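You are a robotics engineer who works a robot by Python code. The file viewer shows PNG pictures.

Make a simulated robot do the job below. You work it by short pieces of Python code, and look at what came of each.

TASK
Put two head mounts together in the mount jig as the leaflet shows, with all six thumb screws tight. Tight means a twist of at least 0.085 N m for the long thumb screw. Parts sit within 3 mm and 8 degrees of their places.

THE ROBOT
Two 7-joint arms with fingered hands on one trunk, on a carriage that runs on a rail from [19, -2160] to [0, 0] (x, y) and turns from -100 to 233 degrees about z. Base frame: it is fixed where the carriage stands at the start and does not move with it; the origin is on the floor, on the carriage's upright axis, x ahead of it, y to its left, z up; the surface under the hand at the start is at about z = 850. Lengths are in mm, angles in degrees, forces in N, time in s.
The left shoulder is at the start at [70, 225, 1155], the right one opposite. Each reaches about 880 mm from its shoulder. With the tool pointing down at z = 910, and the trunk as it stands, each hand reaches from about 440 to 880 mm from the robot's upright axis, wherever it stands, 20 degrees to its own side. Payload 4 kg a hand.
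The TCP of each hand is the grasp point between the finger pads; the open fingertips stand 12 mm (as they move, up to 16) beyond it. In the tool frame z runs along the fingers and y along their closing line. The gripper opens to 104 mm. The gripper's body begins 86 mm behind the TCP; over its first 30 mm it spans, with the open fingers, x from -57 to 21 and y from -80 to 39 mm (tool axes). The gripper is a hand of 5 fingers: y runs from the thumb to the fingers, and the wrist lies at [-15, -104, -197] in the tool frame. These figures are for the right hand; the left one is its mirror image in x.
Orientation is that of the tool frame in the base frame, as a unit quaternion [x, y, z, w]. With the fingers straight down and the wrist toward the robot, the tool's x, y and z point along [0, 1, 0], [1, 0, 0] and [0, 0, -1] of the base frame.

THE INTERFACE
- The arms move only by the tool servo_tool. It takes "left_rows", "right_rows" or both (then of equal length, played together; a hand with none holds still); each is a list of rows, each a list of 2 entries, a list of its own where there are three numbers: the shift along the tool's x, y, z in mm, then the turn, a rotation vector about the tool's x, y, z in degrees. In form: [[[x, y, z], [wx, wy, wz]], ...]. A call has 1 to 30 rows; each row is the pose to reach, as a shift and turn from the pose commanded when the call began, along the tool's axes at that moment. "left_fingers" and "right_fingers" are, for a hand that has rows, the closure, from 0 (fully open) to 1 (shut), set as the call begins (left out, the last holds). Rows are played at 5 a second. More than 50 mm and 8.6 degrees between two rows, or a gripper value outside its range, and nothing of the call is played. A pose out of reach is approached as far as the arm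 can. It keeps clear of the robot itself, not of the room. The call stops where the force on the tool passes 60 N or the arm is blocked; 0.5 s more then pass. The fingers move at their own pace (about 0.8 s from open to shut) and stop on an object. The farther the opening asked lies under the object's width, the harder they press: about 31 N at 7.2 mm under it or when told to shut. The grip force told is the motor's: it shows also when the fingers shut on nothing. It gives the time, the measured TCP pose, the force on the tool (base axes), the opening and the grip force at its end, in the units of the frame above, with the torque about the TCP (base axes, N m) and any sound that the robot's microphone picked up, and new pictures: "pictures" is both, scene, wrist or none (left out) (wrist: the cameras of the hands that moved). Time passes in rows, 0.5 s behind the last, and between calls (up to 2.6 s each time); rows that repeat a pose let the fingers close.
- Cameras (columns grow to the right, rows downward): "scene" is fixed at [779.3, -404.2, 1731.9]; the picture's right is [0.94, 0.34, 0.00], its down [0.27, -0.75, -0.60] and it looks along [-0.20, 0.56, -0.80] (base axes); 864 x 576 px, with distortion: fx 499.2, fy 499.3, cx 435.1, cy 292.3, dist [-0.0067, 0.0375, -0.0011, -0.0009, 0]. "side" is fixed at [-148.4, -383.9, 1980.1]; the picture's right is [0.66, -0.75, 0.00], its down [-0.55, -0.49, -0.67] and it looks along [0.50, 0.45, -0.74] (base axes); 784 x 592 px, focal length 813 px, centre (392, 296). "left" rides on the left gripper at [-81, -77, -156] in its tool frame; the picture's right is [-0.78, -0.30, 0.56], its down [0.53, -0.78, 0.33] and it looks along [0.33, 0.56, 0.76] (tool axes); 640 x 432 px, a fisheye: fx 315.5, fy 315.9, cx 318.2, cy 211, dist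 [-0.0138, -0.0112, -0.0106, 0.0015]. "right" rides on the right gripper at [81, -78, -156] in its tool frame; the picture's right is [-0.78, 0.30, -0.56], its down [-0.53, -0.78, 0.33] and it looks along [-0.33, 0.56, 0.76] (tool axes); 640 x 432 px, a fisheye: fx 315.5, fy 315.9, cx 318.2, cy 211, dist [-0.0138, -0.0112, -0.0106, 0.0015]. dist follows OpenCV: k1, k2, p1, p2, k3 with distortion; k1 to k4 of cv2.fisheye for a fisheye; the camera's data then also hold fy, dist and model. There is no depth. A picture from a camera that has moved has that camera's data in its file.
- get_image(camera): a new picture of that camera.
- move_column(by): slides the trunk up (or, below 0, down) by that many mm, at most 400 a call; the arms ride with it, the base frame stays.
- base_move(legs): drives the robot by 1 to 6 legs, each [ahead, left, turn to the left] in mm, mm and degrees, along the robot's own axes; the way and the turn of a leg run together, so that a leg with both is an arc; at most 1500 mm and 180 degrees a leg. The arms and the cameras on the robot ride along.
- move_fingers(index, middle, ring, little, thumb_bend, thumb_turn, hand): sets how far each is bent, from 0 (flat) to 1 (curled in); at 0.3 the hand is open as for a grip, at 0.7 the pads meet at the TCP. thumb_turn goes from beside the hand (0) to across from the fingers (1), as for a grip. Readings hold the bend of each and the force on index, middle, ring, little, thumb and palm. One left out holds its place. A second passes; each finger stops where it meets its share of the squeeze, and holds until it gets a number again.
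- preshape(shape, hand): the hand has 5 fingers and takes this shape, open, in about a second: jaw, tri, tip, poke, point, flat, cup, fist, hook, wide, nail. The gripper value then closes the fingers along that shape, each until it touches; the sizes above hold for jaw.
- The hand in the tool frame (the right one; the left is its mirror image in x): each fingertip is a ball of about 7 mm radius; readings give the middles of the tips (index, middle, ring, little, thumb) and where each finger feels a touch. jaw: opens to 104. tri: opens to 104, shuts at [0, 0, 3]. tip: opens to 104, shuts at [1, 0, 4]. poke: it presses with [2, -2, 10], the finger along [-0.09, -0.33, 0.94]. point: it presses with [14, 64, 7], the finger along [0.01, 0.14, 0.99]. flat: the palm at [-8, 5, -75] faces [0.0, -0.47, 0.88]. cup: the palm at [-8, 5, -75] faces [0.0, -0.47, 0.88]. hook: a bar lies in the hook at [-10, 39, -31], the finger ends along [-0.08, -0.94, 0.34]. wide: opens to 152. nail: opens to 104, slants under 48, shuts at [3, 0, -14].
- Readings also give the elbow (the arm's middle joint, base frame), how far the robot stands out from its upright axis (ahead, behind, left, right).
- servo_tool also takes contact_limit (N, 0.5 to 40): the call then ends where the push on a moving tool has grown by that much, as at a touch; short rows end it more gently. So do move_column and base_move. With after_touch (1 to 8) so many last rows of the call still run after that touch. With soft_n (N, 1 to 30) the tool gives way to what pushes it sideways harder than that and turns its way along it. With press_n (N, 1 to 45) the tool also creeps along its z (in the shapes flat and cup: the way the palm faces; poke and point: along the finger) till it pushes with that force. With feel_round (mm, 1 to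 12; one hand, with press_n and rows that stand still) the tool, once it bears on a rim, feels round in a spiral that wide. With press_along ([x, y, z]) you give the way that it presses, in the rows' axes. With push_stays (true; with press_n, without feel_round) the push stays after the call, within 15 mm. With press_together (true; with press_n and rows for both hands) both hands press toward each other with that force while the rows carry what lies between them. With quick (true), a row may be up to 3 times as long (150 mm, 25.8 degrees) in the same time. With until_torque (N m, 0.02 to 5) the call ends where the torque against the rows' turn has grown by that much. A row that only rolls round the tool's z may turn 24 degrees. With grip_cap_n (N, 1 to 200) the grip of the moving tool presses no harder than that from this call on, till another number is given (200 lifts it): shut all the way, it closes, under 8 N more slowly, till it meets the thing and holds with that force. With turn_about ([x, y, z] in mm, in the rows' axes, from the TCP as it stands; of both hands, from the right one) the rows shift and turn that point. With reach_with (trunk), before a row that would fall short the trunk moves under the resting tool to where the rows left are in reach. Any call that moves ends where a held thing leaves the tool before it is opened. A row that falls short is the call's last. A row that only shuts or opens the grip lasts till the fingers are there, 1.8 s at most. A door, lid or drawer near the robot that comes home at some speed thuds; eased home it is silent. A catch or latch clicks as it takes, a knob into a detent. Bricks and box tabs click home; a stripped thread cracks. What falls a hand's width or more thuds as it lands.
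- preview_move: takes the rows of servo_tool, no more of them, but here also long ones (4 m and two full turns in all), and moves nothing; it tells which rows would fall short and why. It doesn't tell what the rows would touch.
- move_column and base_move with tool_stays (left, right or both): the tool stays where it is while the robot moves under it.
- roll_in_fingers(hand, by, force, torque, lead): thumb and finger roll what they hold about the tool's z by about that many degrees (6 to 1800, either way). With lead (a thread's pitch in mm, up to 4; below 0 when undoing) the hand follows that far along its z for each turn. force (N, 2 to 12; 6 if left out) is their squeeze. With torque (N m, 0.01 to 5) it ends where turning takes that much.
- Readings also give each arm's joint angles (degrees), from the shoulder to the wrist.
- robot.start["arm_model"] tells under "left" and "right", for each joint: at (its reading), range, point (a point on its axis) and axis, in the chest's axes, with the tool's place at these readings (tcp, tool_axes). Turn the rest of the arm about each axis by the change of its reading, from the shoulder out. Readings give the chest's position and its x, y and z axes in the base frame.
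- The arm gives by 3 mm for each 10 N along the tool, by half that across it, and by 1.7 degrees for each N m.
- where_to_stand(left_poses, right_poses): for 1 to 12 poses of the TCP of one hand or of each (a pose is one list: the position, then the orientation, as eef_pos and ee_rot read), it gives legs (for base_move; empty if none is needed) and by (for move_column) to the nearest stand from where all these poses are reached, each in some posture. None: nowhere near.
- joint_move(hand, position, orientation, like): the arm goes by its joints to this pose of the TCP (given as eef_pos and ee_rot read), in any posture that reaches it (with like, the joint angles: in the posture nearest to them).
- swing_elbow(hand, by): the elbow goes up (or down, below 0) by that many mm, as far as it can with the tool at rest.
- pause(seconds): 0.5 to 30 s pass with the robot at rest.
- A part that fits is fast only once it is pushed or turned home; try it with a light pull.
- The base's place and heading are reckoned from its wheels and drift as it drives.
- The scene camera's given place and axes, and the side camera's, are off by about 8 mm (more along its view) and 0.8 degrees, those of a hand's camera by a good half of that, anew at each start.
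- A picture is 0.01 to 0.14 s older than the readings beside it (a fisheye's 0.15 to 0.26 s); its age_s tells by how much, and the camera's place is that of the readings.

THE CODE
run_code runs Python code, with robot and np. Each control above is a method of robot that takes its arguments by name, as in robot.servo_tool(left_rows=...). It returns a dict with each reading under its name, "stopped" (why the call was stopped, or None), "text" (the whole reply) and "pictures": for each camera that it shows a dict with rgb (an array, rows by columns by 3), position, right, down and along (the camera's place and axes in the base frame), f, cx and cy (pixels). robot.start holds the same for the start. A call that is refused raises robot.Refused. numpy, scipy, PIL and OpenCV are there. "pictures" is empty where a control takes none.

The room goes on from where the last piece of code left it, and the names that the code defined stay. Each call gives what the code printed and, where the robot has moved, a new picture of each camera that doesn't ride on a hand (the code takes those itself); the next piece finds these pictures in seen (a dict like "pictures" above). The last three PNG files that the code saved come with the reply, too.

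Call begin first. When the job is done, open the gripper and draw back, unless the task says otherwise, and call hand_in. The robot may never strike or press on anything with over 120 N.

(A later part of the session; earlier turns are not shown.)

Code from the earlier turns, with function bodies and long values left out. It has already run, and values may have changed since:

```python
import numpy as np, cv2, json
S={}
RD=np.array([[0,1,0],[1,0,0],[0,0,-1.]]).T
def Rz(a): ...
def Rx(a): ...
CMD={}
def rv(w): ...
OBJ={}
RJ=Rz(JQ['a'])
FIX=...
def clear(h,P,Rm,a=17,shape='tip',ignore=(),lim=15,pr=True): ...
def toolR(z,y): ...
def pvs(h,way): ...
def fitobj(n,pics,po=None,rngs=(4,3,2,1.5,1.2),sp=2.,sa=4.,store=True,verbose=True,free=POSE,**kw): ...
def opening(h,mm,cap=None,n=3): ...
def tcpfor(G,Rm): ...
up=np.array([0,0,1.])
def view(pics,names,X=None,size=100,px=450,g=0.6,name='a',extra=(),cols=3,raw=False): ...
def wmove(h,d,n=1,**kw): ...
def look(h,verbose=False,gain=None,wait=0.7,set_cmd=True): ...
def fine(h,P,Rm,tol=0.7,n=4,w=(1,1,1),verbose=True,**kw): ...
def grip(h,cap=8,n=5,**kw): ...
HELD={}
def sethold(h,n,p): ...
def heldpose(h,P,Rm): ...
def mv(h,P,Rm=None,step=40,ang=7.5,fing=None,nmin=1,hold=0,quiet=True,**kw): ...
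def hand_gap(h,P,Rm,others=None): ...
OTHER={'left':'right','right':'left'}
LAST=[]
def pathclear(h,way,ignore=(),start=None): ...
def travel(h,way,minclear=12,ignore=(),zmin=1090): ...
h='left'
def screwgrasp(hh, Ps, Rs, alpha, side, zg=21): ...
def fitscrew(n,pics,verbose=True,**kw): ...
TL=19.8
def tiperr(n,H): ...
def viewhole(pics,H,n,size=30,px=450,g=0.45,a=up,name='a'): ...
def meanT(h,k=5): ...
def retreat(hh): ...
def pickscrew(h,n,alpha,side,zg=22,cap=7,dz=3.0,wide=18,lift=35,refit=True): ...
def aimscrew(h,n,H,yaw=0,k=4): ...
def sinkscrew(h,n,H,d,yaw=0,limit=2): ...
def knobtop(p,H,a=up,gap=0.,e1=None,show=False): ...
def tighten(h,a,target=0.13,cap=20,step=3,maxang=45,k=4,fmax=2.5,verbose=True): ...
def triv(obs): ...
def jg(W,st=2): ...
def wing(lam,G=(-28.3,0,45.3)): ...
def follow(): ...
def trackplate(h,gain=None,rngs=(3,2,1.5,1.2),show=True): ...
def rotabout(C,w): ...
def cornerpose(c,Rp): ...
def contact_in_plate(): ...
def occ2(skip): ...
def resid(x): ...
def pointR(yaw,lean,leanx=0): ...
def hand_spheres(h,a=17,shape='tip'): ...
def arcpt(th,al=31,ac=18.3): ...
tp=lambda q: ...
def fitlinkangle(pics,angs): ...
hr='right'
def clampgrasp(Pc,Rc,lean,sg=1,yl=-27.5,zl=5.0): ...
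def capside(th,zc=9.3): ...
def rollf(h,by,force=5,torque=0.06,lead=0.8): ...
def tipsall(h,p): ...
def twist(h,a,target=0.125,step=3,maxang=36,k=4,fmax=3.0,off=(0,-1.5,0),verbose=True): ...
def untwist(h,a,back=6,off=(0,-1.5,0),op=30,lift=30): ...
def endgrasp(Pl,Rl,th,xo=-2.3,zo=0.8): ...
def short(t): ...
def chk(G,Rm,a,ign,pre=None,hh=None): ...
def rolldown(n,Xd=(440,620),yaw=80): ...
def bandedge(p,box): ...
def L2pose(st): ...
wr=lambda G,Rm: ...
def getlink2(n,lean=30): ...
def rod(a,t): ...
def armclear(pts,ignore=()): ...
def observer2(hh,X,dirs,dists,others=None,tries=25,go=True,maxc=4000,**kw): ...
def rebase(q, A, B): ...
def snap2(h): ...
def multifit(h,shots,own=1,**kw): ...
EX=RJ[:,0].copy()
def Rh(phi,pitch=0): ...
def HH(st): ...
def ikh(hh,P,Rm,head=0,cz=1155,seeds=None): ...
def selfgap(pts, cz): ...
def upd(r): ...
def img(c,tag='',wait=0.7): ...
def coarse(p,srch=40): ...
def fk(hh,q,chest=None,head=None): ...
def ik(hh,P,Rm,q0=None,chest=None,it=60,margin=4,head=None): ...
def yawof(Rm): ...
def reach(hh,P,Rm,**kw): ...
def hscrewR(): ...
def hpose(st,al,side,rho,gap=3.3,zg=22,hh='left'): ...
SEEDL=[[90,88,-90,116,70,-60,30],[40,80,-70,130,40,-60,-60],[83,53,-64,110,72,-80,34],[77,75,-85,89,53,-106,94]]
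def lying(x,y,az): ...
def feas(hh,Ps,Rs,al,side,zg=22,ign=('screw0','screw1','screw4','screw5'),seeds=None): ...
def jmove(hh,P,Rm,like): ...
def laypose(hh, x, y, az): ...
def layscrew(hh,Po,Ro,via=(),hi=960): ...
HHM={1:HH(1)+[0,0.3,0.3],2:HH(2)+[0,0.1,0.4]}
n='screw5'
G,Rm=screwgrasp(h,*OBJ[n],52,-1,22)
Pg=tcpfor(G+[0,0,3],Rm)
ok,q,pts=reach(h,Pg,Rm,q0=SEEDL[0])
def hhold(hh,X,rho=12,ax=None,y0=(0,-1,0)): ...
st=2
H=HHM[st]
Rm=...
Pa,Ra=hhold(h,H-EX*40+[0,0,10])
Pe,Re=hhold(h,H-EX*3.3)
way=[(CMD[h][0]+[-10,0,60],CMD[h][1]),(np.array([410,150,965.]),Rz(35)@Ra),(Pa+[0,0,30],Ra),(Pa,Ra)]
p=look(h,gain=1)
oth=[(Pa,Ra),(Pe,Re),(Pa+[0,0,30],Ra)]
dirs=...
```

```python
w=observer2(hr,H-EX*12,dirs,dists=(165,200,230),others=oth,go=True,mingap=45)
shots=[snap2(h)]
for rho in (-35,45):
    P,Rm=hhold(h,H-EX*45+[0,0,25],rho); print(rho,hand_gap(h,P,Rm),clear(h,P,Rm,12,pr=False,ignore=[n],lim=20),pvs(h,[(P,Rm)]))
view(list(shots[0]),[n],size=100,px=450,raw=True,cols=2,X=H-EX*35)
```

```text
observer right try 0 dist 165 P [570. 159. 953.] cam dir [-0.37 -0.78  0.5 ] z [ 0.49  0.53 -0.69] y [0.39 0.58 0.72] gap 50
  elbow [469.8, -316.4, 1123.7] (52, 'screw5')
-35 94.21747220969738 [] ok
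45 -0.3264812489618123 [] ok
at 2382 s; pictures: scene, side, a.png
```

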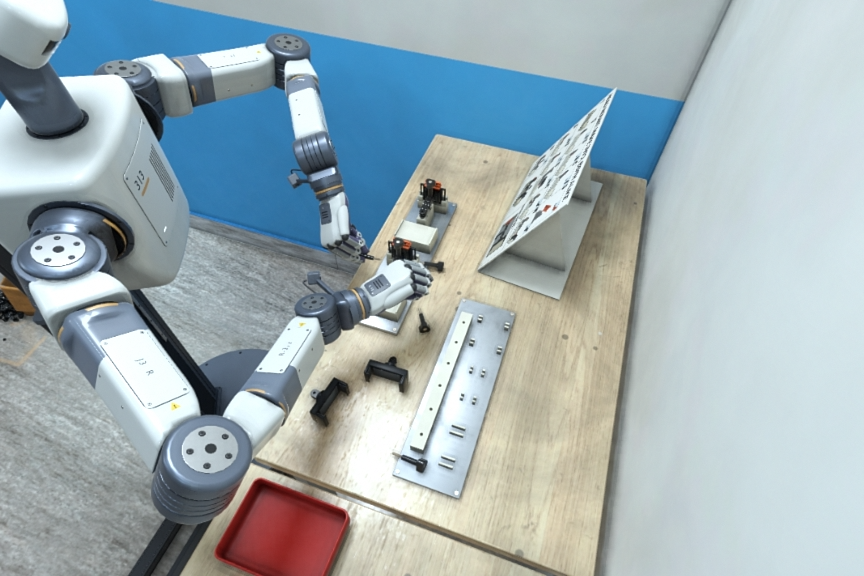

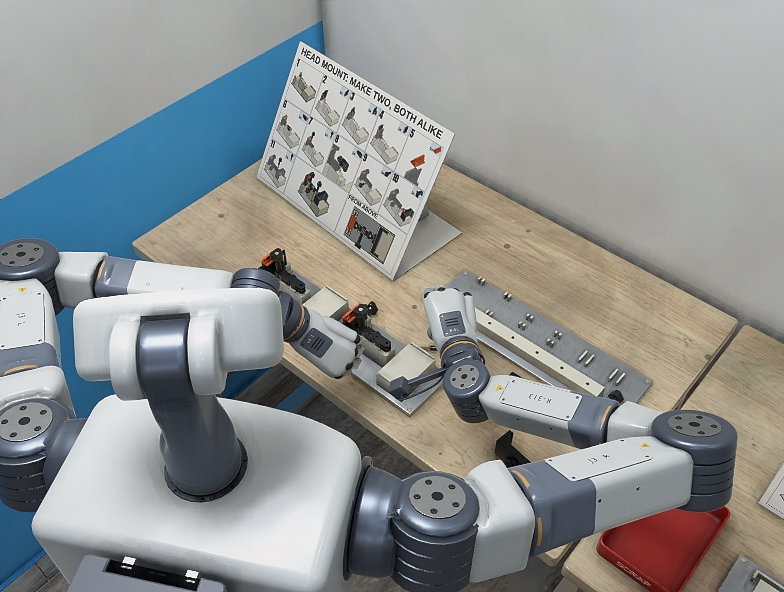

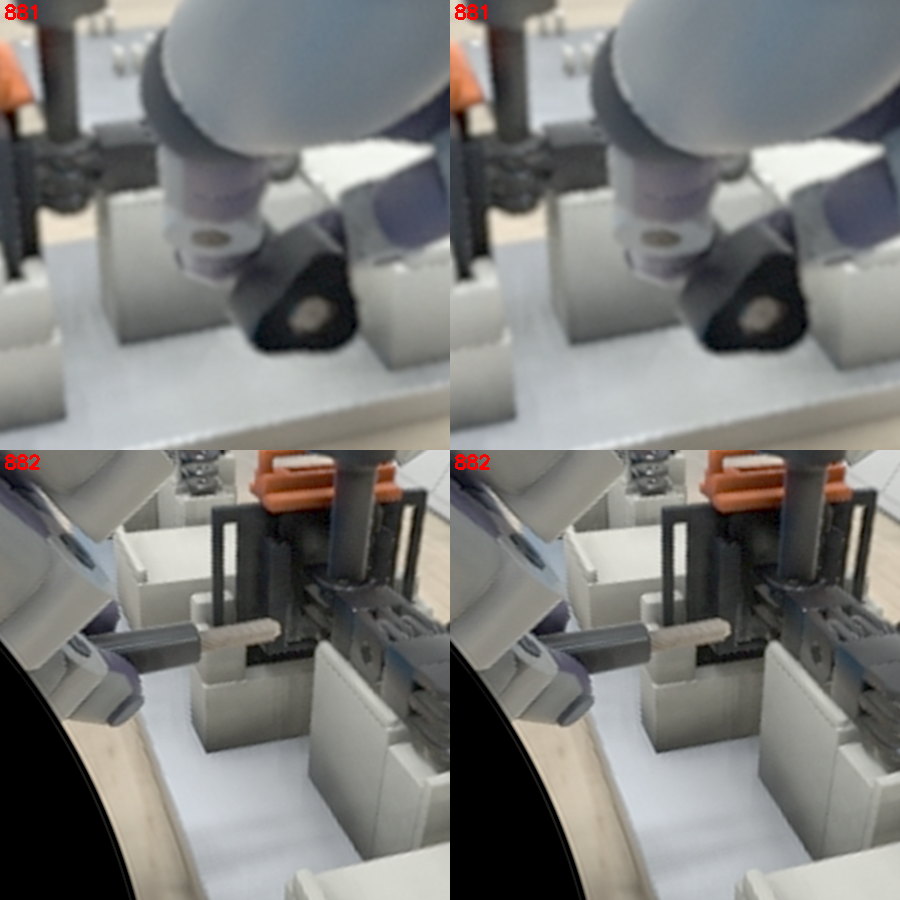

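```python
P,Rm=hhold(h,H-EX*36+[0,-5,22],-42); travel(h,[(Pa+[-4,0,14],Ra),(P,Rm)],zmin=1040); shots.append(snap2(h))
P,Rm=hhold(h,H-EX*30+[0,0,14],12); travel(h,[(P,Rm)],zmin=1040); shots.append(snap2(h))
pl=shots[-1][0]; B=(pl['Pt'],pl['Rt']); pics=[rebase(q,(p['Pt'],p['Rt']),B) for p,q in shots]+[pl]
OBJ[n]=heldpose(h,*B); view(pics,[n],size=70,px=400,raw=True,cols=4,X=OBJ[n][0]+8*OBJ[n][1][:,2])
```

```text
  at [415. 211. 938.] elbow [26.8, 535.8, 1058.1] clear (24.7, 'jig', 'thumbtip') arm (76, 'jig')
  at [422. 211. 931.] elbow [171.0, 399.6, 1377.0] clear (23.1, 'jig', 'thumbtip') arm (103, 'screw2')
at 2391 s; pictures: scene, side, a.png
```

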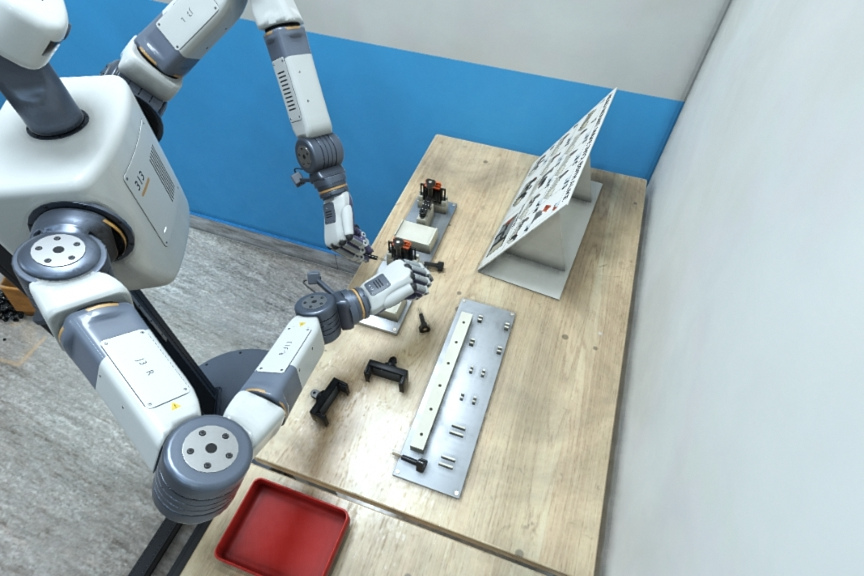

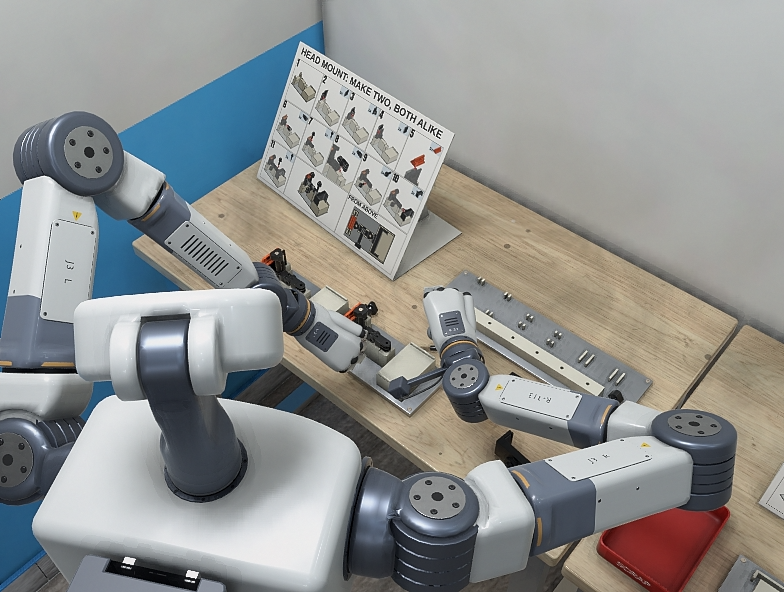

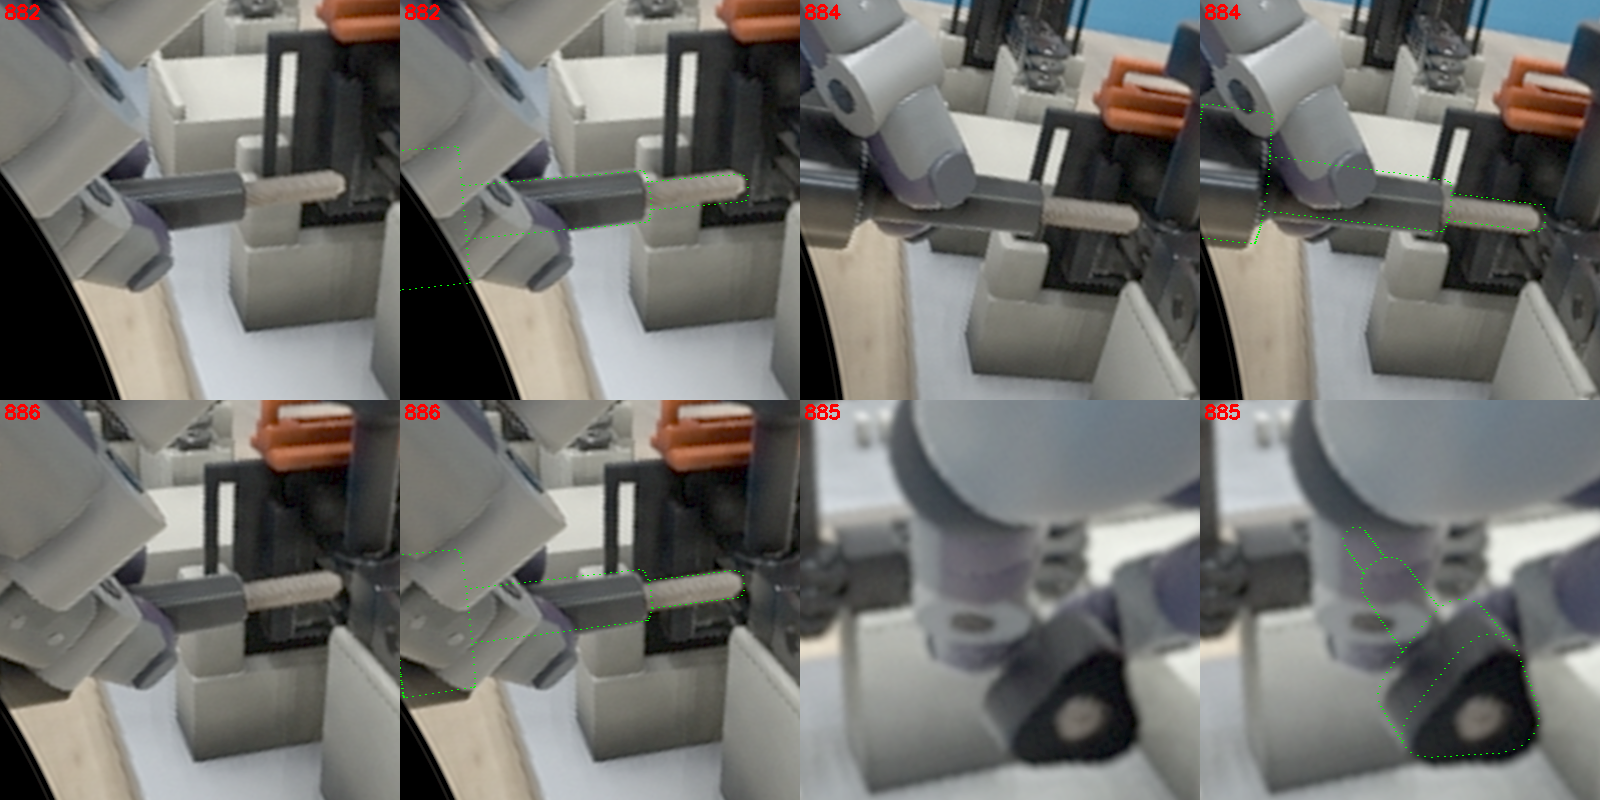

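```python
for i in range(2): fitscrew(n,pics[:3],rng=2,sl=4)
sethold(h,n,pl); print(HELD[h][1],HELD[h][2][:,2])
def herr(n,H): return np.round(RJ.T@(OBJ[n][0]-TL*OBJ[n][1][:,2]-H),2),np.round(np.degrees(RJ.T@OBJ[n][1][:,2])[1:],1)
def haim(hh,n,H,d=3,k=5,rho=12,ax=None,tol=0.45,**kw):
    for i in range(k):
        Ph,Rh_=hhold(hh,H-EX*(TL+d),rho,ax,**kw); mv(hh,Ph,Rh_,step=5,nmin=2); p=look(hh); OBJ[n]=heldpose(hh,p['Pt'],p['Rt']); e,ea=herr(n,H); print('  aim',e,ea,p['nm'],S[hh+'_finger forces'])
        if np.abs(e[1:]).max()<tol: break
    return p
AX={s_:OBJ[k][1][:,0]*[1,1,0]/np.linalg.norm(OBJ[k][1][:2,0]) for s_,k in((1,'link0'),(2,'link2'))}; print(AX)
ax=(AX[2]+EX)/np.linalg.norm(AX[2]+EX)
mv(h,*hhold(h,H-EX*(TL+8),12,ax),step=8); look(h,gain=1); p=haim(h,n,H,ax=ax); q=look(hr,wait=0.5)
viewhole([p,q],H,n,size=40,a=-EX)
```

```text
screwfit [(np.float64(-0.15), np.float64(2.2)), (np.float64(0.65), np.float64(0.0)), (np.float64(0.3), np.float64(1.2))] dz [0.8 1.5 1. ] d [-1.01  0.57 -0.42] axis [-0.999 -0.033 -0.015]
  screwfit [(np.float64(-0.25), np.float64(0.5)), (np.float64(0.05), np.float64(0.5)), (np.float64(0.25), np.float64(0.0))] dz [-0.3  0.5 -0. ] d [-0.    0.06 -0.03] axis [-0.999 -0.028 -0.023]
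[15.261 -0.237 18.746] [-0.815  0.013 -0.579]
{1: array([ 1.   ,  0.019, -0.   ]), 2: array([0.999, 0.041, 0.   ])}
  aim [-2.53  0.05 -0.53] [-1.  -0.2] 179 [3.1, 0.0, 0.0, 0.0, 2.9, 0.0]
  aim [-2.52  0.21 -0.57] [-1.  -0.2] 176 [3.1, 0.0, 0.1, 0.1, 3.0, 0.0]
  aim [-2.51  0.34  0.18] [-1. -0.] 184 [3.0, 0.0, 0.0, 0.0, 2.8, 0.0]
at 2397 s; pictures: scene, side, a.png
```

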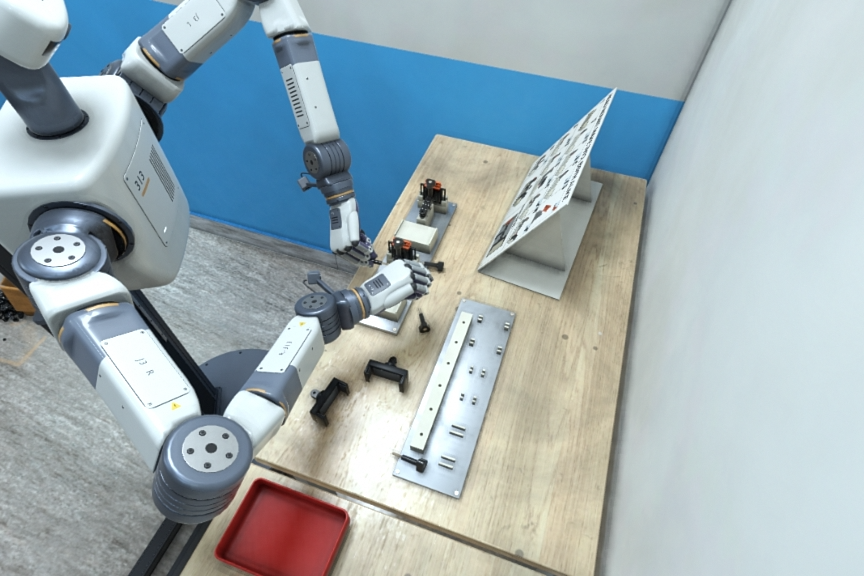

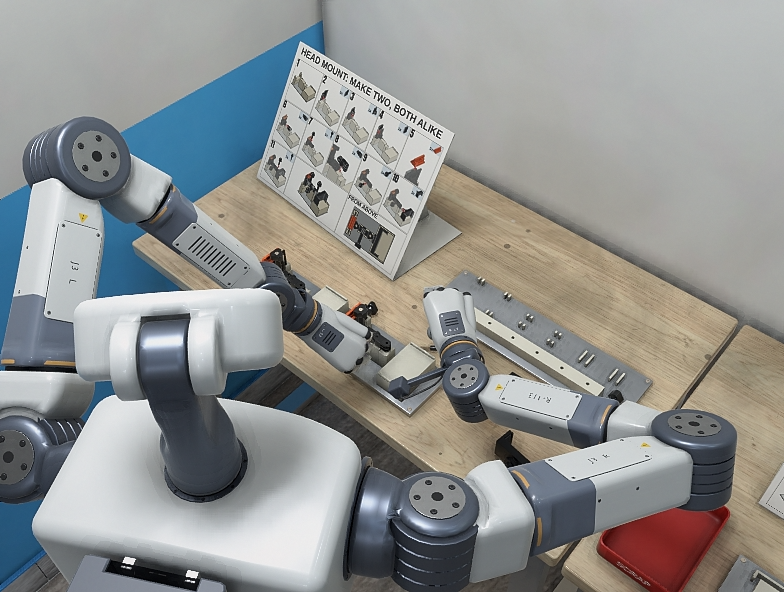

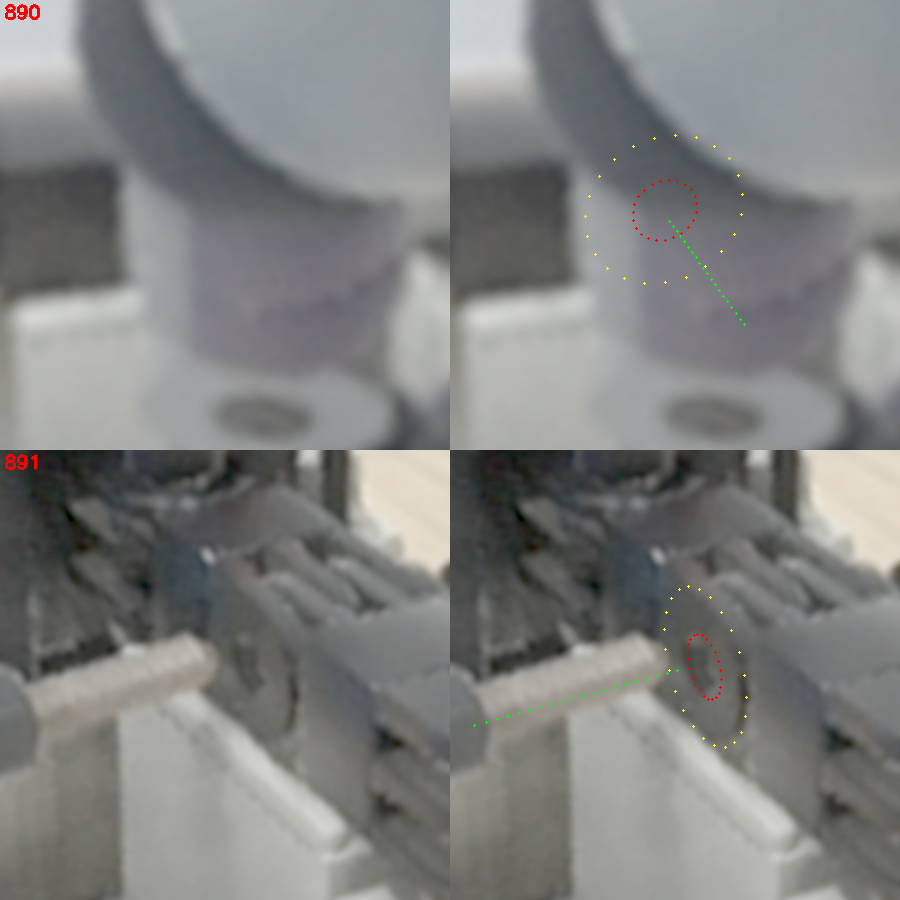

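```python
def htrack(hh,n,gain=None,**kw):
    p=look(hh,gain=gain); q=look(OTHER[hh],wait=0.5); OBJ[n]=heldpose(hh,p['Pt'],p['Rt']); kw.setdefault('rng',2); kw.setdefault('sl',4); fitscrew(n,[q],**kw); sethold(hh,n,p); LAST[:]=[p,q]; return p
def haim2(hh,n,H,d=3,k=5,rho=12,ax=None,tol=0.5,**kw):
    for i in range(k):
        htrack(hh,n); e,ea=herr(n,H); print('  aim',e,ea,S[hh+'_finger forces'])
        if np.abs(e[1:]).max()<tol and abs(ea[1])<1.2 and abs(e[0]+d)<2: break
        Ph,Rh_=hhold(hh,H-(EX if ax is None else ax)*(TL+d),rho,ax,**kw); mv(hh,Ph,Rh_,step=5,nmin=2)
def hsink(hh,n,H,d,rho=12,ax=None,limit=1.5,**kw):
    Ph,Rh_=hhold(hh,H-(EX if ax is None else ax)*(TL-d),rho,ax,**kw); r=mv(hh,Ph,Rh_,step=1.0,contact_limit=limit); p=look(hh,gain=1 if r['stopped'] else None); q=look(OTHER[hh],wait=0.5); LAST[:]=[p,q]
    OBJ[n]=heldpose(hh,p['Pt'],p['Rt']); print('  sink',herr(n,H),meanT(hh,3)[1],S[hh+'_finger forces']); return r
haim2(h,n,H,ax=ax); q0=LAST[1]; o0=OBJ[n]
r=hsink(h,n,H,5,ax=ax)
viewhole([LAST[1]],H,n,size=50,a=-EX,px=600)
```

```text
screwfit [(np.float64(-1.15), np.float64(1.8))] dz [0.6] d [-0.62  0.58  0.96] axis [-0.999 -0.033 -0.026]
  aim [-3.13  1.24  1.69] [-1.9 -1.5] [2.8, 0.1, 0.1, 0.0, 2.5, 0.1]
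  screwfit [(np.float64(0.15), np.float64(-0.2))] dz [-0.] d [ 0.   -0.08 -0.13] axis [-1.    -0.009  0.006]
  aim [-3.47 -1.2  -0.21] [-0.5  0.3] [2.8, 0.1, 0.1, 0.0, 2.6, 0.0]
  screwfit [(np.float64(0.05), np.float64(0.0))] dz [-0.] d [ 0.   -0.03 -0.04] axis [-1.    -0.017 -0.003]
  aim [-2.3  -0.36  0.15] [-1.  -0.1] [2.9, 0.0, 0.0, 0.1, 2.6, 0.0]
  sink (array([ 5.  , -0.19, -0.09]), array([-1. , -0.1])) [-0.3   -0.3   -0.133] [2.9, 0.0, 0.0, 0.0, 2.6, 0.1]
at 2407 s; pictures: scene, side, a.png
```

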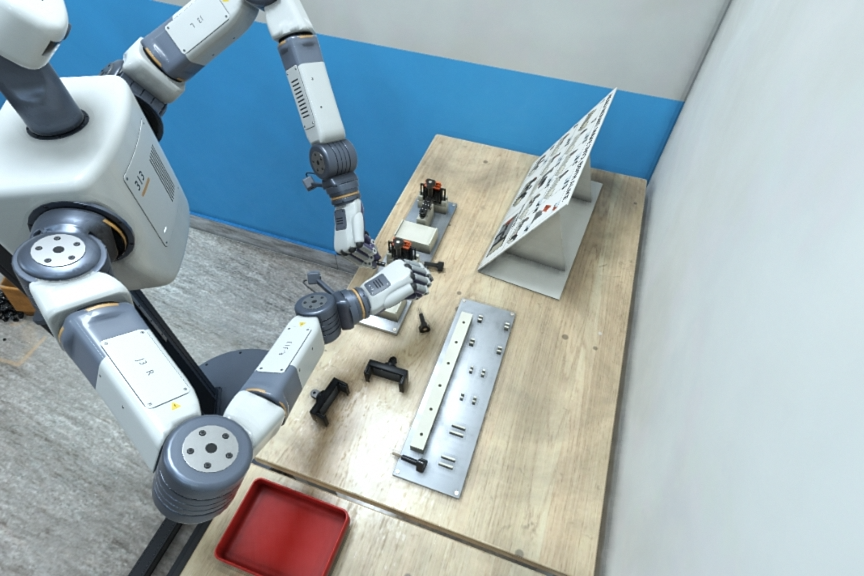

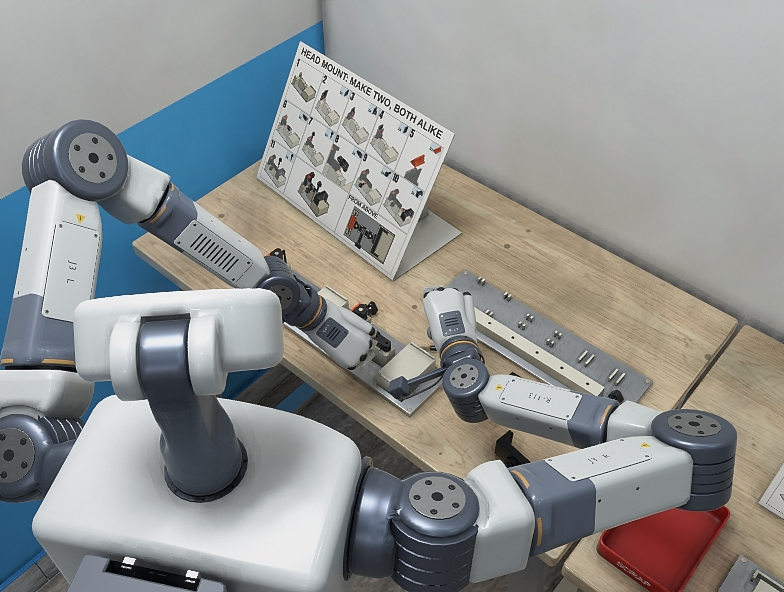

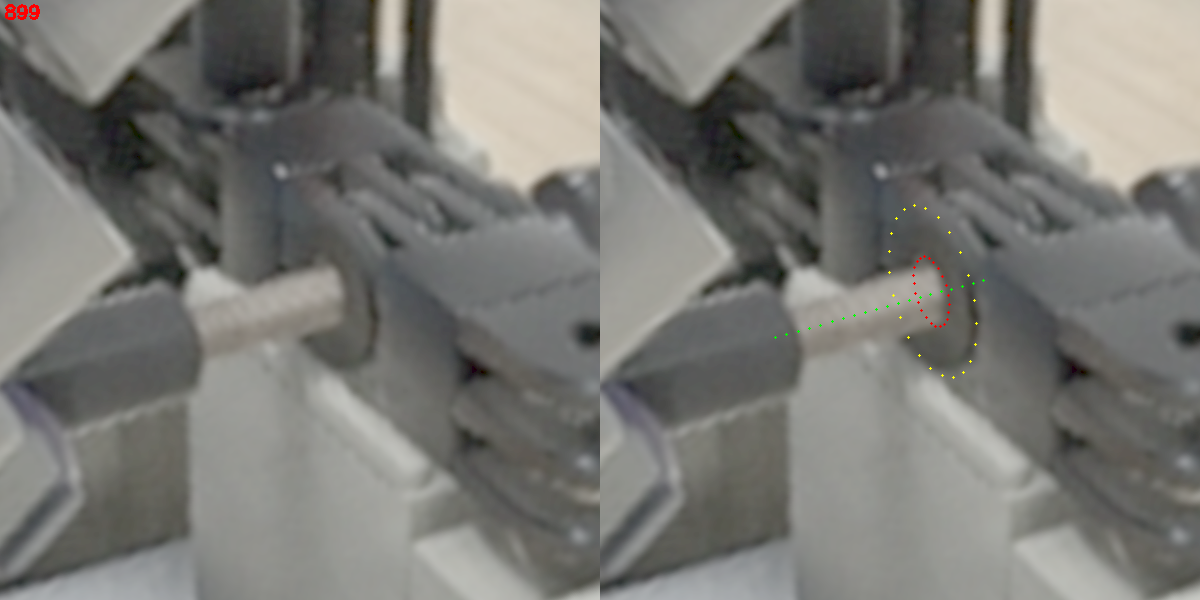

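```python
r=hsink(h,n,H+[0,0,0.2],12,ax=ax)
if not r['stopped']: r=hsink(h,n,H+[0,0,0.2],18.5,ax=ax,limit=1.3)
viewhole([LAST[1]],H,n,size=50,a=-EX,px=600)
```

```text
sink (array([10.91, -0.  , -0.54]), array([-1., -0.])) [-0.5   -0.033  0.633] [3.4, 0.0, 0.1, 0.0, 3.3, 0.0]
  [resync] err 2.7 mm 0.6 deg pos [449.5 211.5 918.8] F [-1.3, 0.4, -0.1] T [0.01, 0.02, -0.01] stopped in row 8 (left hand): the force on the tool changed by as much as was asked; the commanded p
  sink (array([16.18,  0.1 ,  0.19]), array([-1. ,  0.4])) [-1.367 -1.     0.367] [3.5, 0.0, 0.1, 0.0, 3.3, 0.0]
at 2416 s; pictures: scene, side, a.png
```

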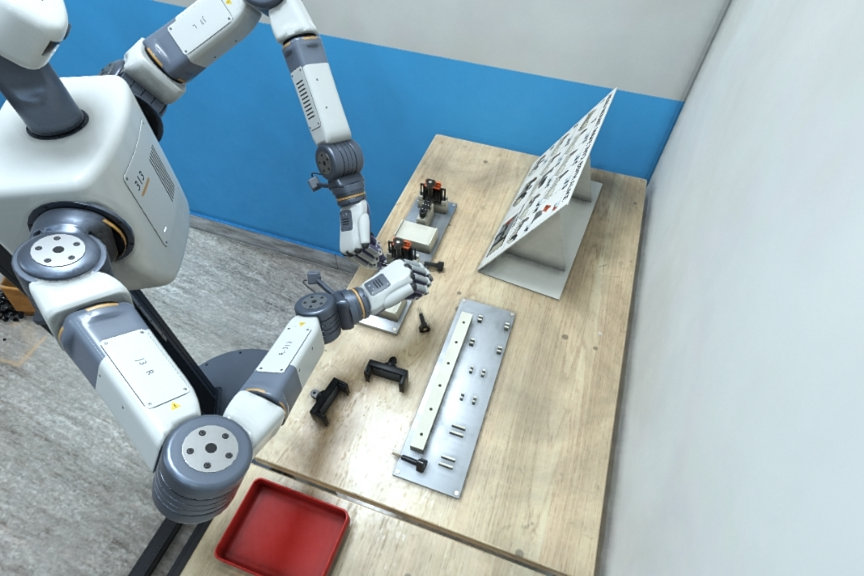

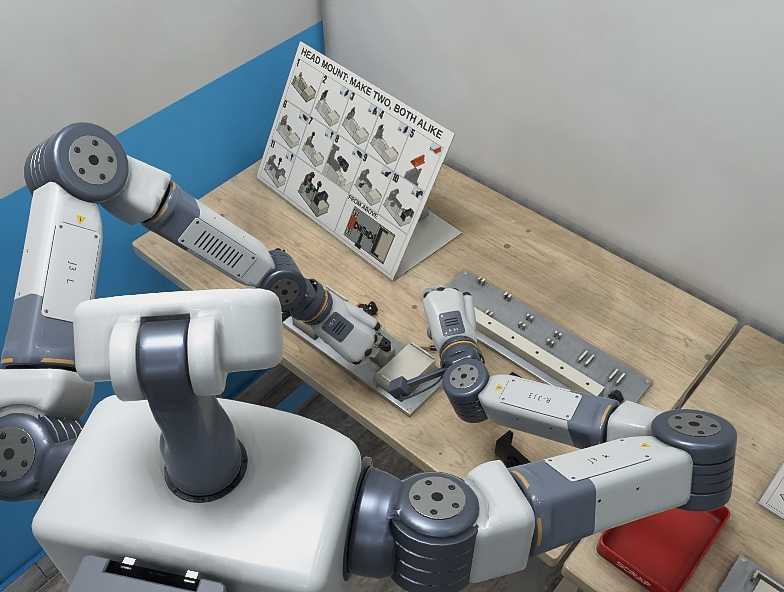

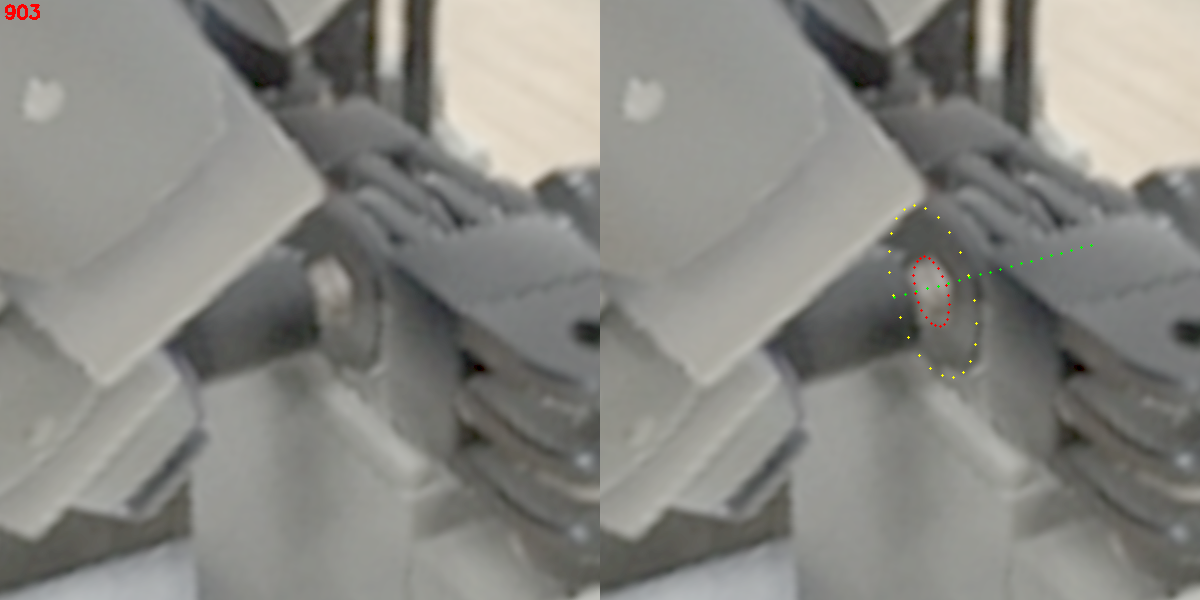

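```python
opening(h,9,n=3); opening(h,20,n=3); HELD.pop(h,None); print(S[h+'_finger forces'],S[h+'_wrist_force'])
r=wmove(h,[0,0,14],4,contact_limit=2); r=wmove(h,[-12,0,22],3); opening(h,34); p=look(h,gain=1); q=look(hr,wait=0.5)
fitscrew(n,[q],rng=2,sl=5,zr=((1,24,4.65),)); print(herr(n,H))
view([p,q],[n],size=90,px=480,raw=True,cols=2,X=H-EX*22)
```

```text
[0.1, 0.1, 0.0, 0.0, 0.1, 0.0] [-0.1, 0.1, 0.7]
  screwfit [(np.float64(0.05), np.float64(4.0))] dz [1.2] d [-1.2 -0.1 -0.1] axis [-0.997 -0.055 -0.05 ]
(array([14.93,  0.74,  1.4 ]), array([-3.1, -2.9]))
at 2424 s; pictures: scene, side, a.png
```

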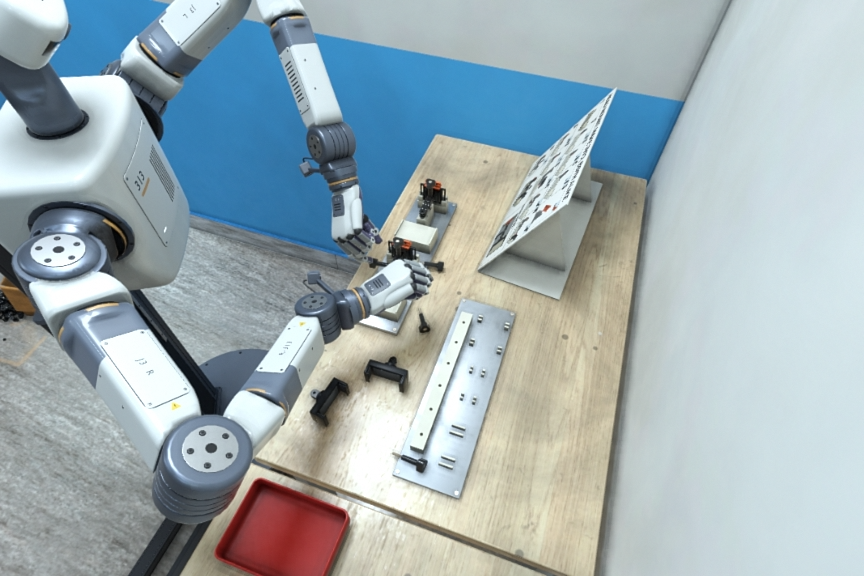

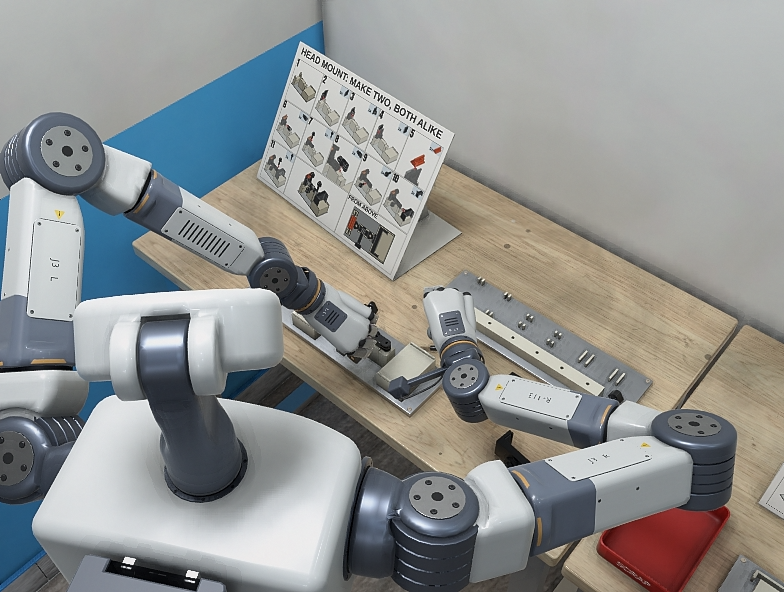

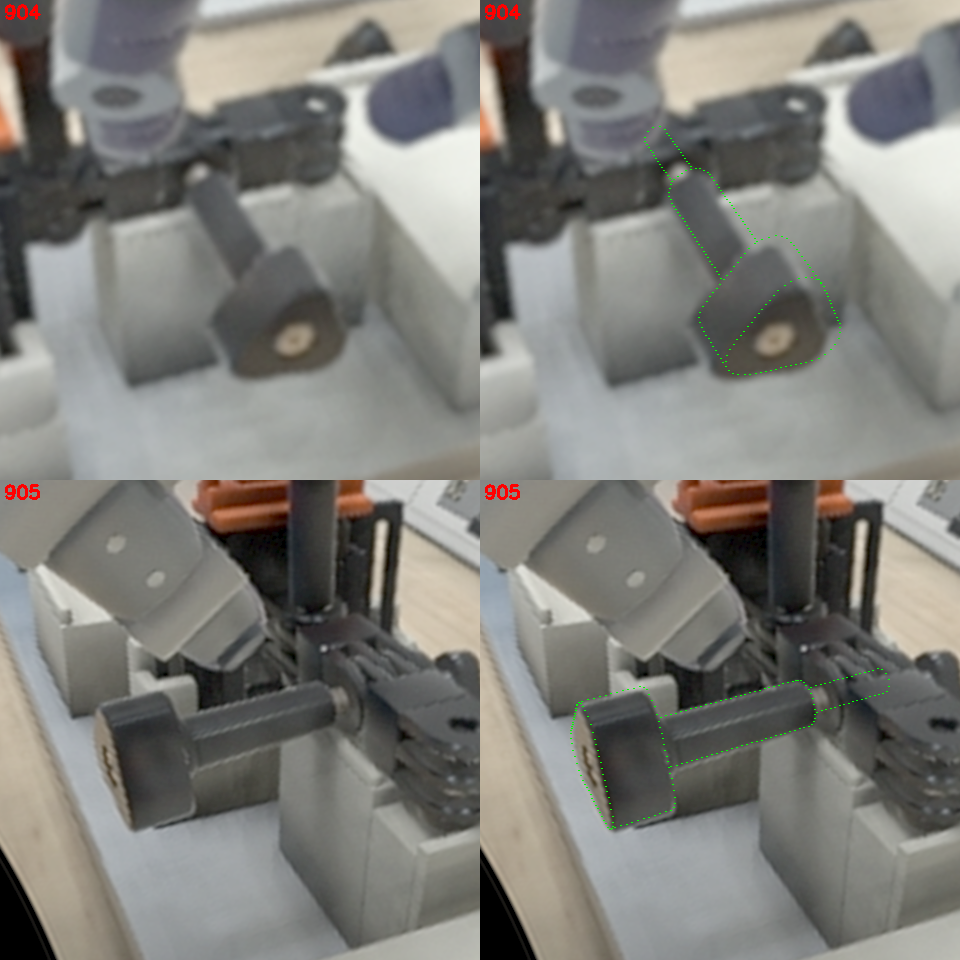

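```python
def Rhx(phi,ax): return toolR(ax,rv(ax*phi)@[0,0,-1.])
phi=-20; Rk=Rhx(phi,ax); Kn=H-ax*(3.6+38.0); Pk=tcpfor(Kn,Rk)
way=[(CMD[h][0]+[-35,0,5],CMD[h][1]),(Pk+[-45,0,25],Rk),(Pk-ax*25,Rk)]
print(pvs(h,way+[(Pk,Rk)]),pathclear(h,way),clear(h,Pk,Rk,24,pr=False,ignore=[n],lim=20),[round(hand_gap(h,*w)) for w in way+[(Pk,Rk)]])
```

```text
ok (10.0, 'screw5', 'thumbtip', [406.0, 211.0, 912.0]) [(9.7, 'jig', 'index'), (13.6, 'table', 'index')] [56, 82, 87, 84]
at 2424 s; pictures: scene, side
```

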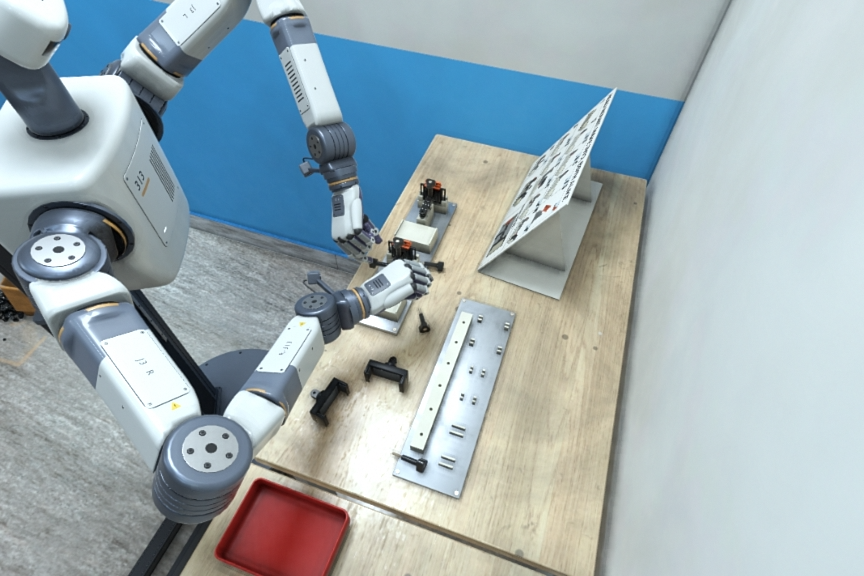

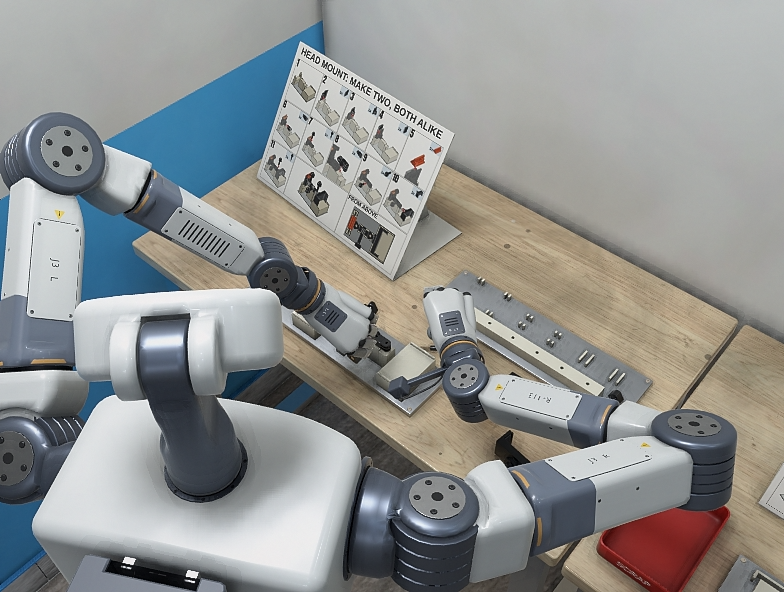

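```python
travel(h,way,minclear=6,zmin=1040); p=look(h,gain=1,verbose=True); q=look(hr,wait=0.5); print(S['left_joint angles'])
Ps,Rs=OBJ[n]; best=None
fitobj(n,[p,q],sp=1.5,sa=6,occ=FIX['jig']); print(herr(n,H),'knob centre',np.round(RJ.T@(OBJ[n][0]+38*OBJ[n][1][:,2]-Kn),1))
view([p,q],[n],size=90,px=480,raw=True,cols=2,X=H-EX*32)
```

```text
at [406. 211. 912.] elbow [97.8, 521.5, 1080.1] clear (10.0, 'screw5', 'thumbtip') arm (112, 'table')
loc n 72 med 1.08 dx [ 0.27 -0.1  -0.41  0.03 -0.   -0.06] sd [0.29 0.14 0.22 0.04 0.07 0.06]
[71.0, 35.2, -108.1, 131.8, 2.5, -59.5, -74.8]
  fit screw5 n 280 med 0.33 d [ 0.79  2.09 -2.05] da [2.6 0.4 0.4] sd [0.09 0.14 0.09 1.05 0.26 0.35]
(array([15.72,  3.04, -0.75]), array([-3.4, -2.6])) knob centre [-0.3  0.3 -3.4]
at 2433 s; pictures: scene, side, a.png
```

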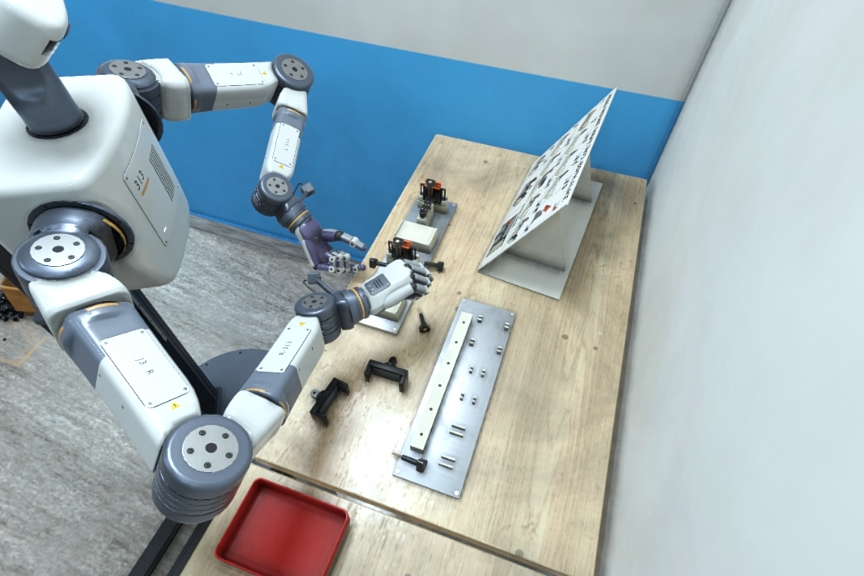

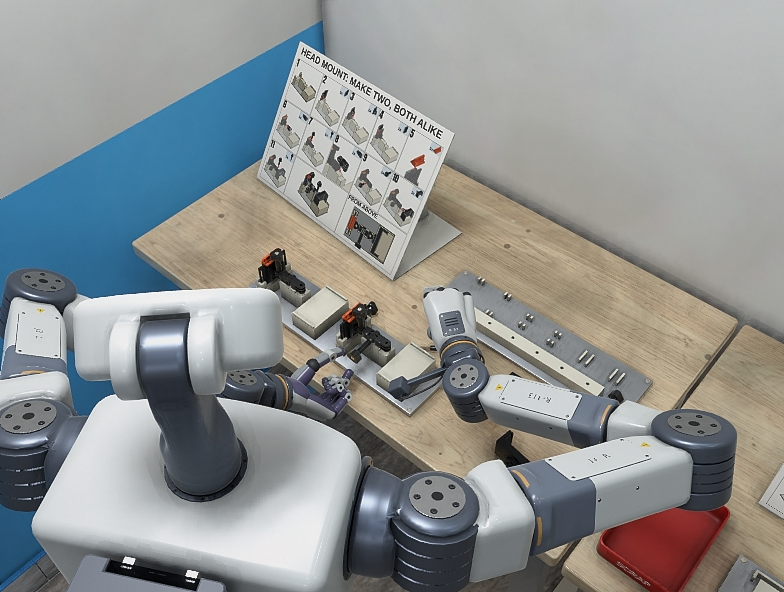

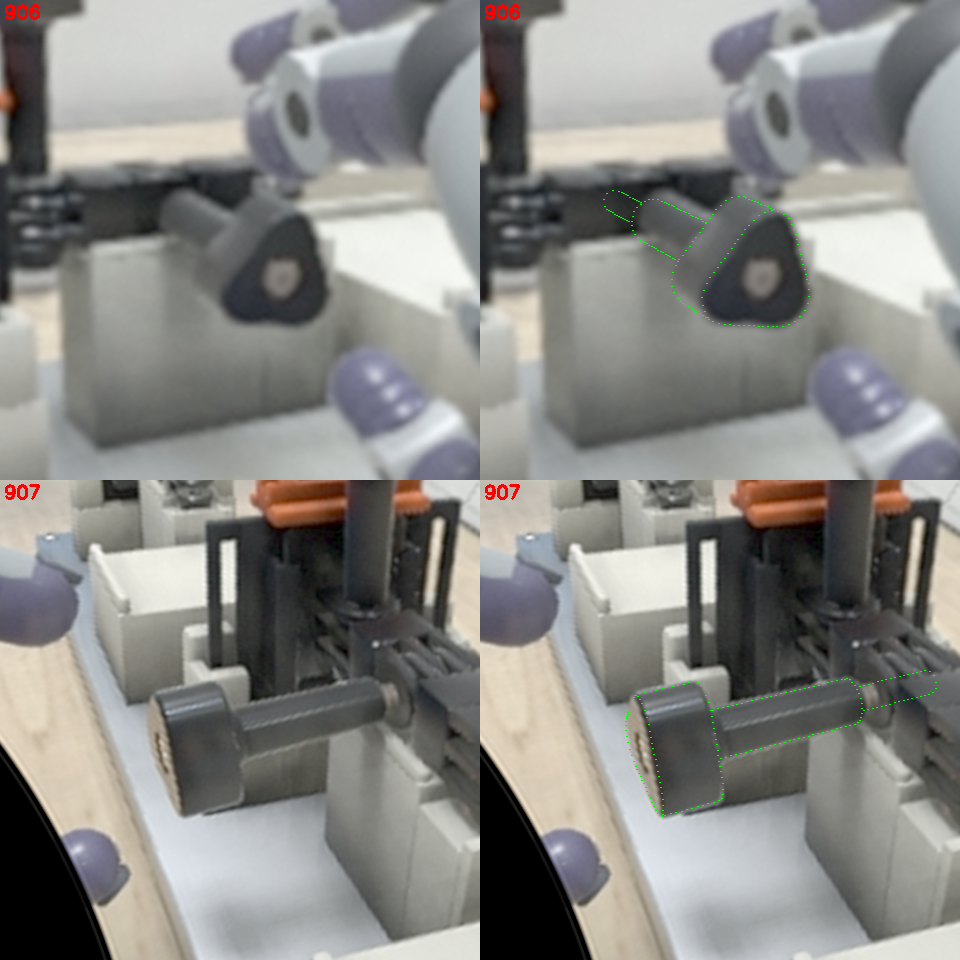

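```python
opening(h,37); p=fine(h,Pk-ax*10+[0,0,-0.7],Rk,tol=0.7,n=3,step=6); r=mv(h,Pk+[0,0,-0.7],Rk,step=2,contact_limit=2); p=look(h); print(p['Pt']-Pk)
grip(h,4,n=8); T,F=meanT(h,4); print(np.round(F,1),np.round(T,3),S[h+'_touch'])
p=look(h,gain=1); q=look(hr,wait=0.5); fitscrew(n,[q],rng=3,sl=5,zr=((1,24,4.65),)); print(herr(n,H))
view([p,q],[n],size=90,px=480,raw=True,cols=2,X=H-EX*28)
```

```text
fine 3 e [-0.19 -0.24 -0.41] ea [-0.26 -0.06  0.15] nm 62
[-0.747 -0.845 -0.581]
  grip open 15.7 force 4.5 ff [4.8, 0.0, 0.0, 0.0, 4.9, 0.0] F [-0.3, 0.0, -0.3] tips [-0.4 15.1  4.7] [  0.7 -18.1   3.1] None
[-0.   0.2  0. ] [-0.005 -0.     0.   ] [[0.6, 9.7, 3.9], None, None, None, [-0.1, -13.5, 3.2]]
  screwfit [(np.float64(-0.9), np.float64(-4.2))] dz [-0.7] d [0.63 0.48 0.75] axis [-1.    -0.022  0.015]
(array([16.41,  2.78, -1.21]), array([-1.3,  0.9]))
at 2446 s; pictures: scene, side, a.png
```

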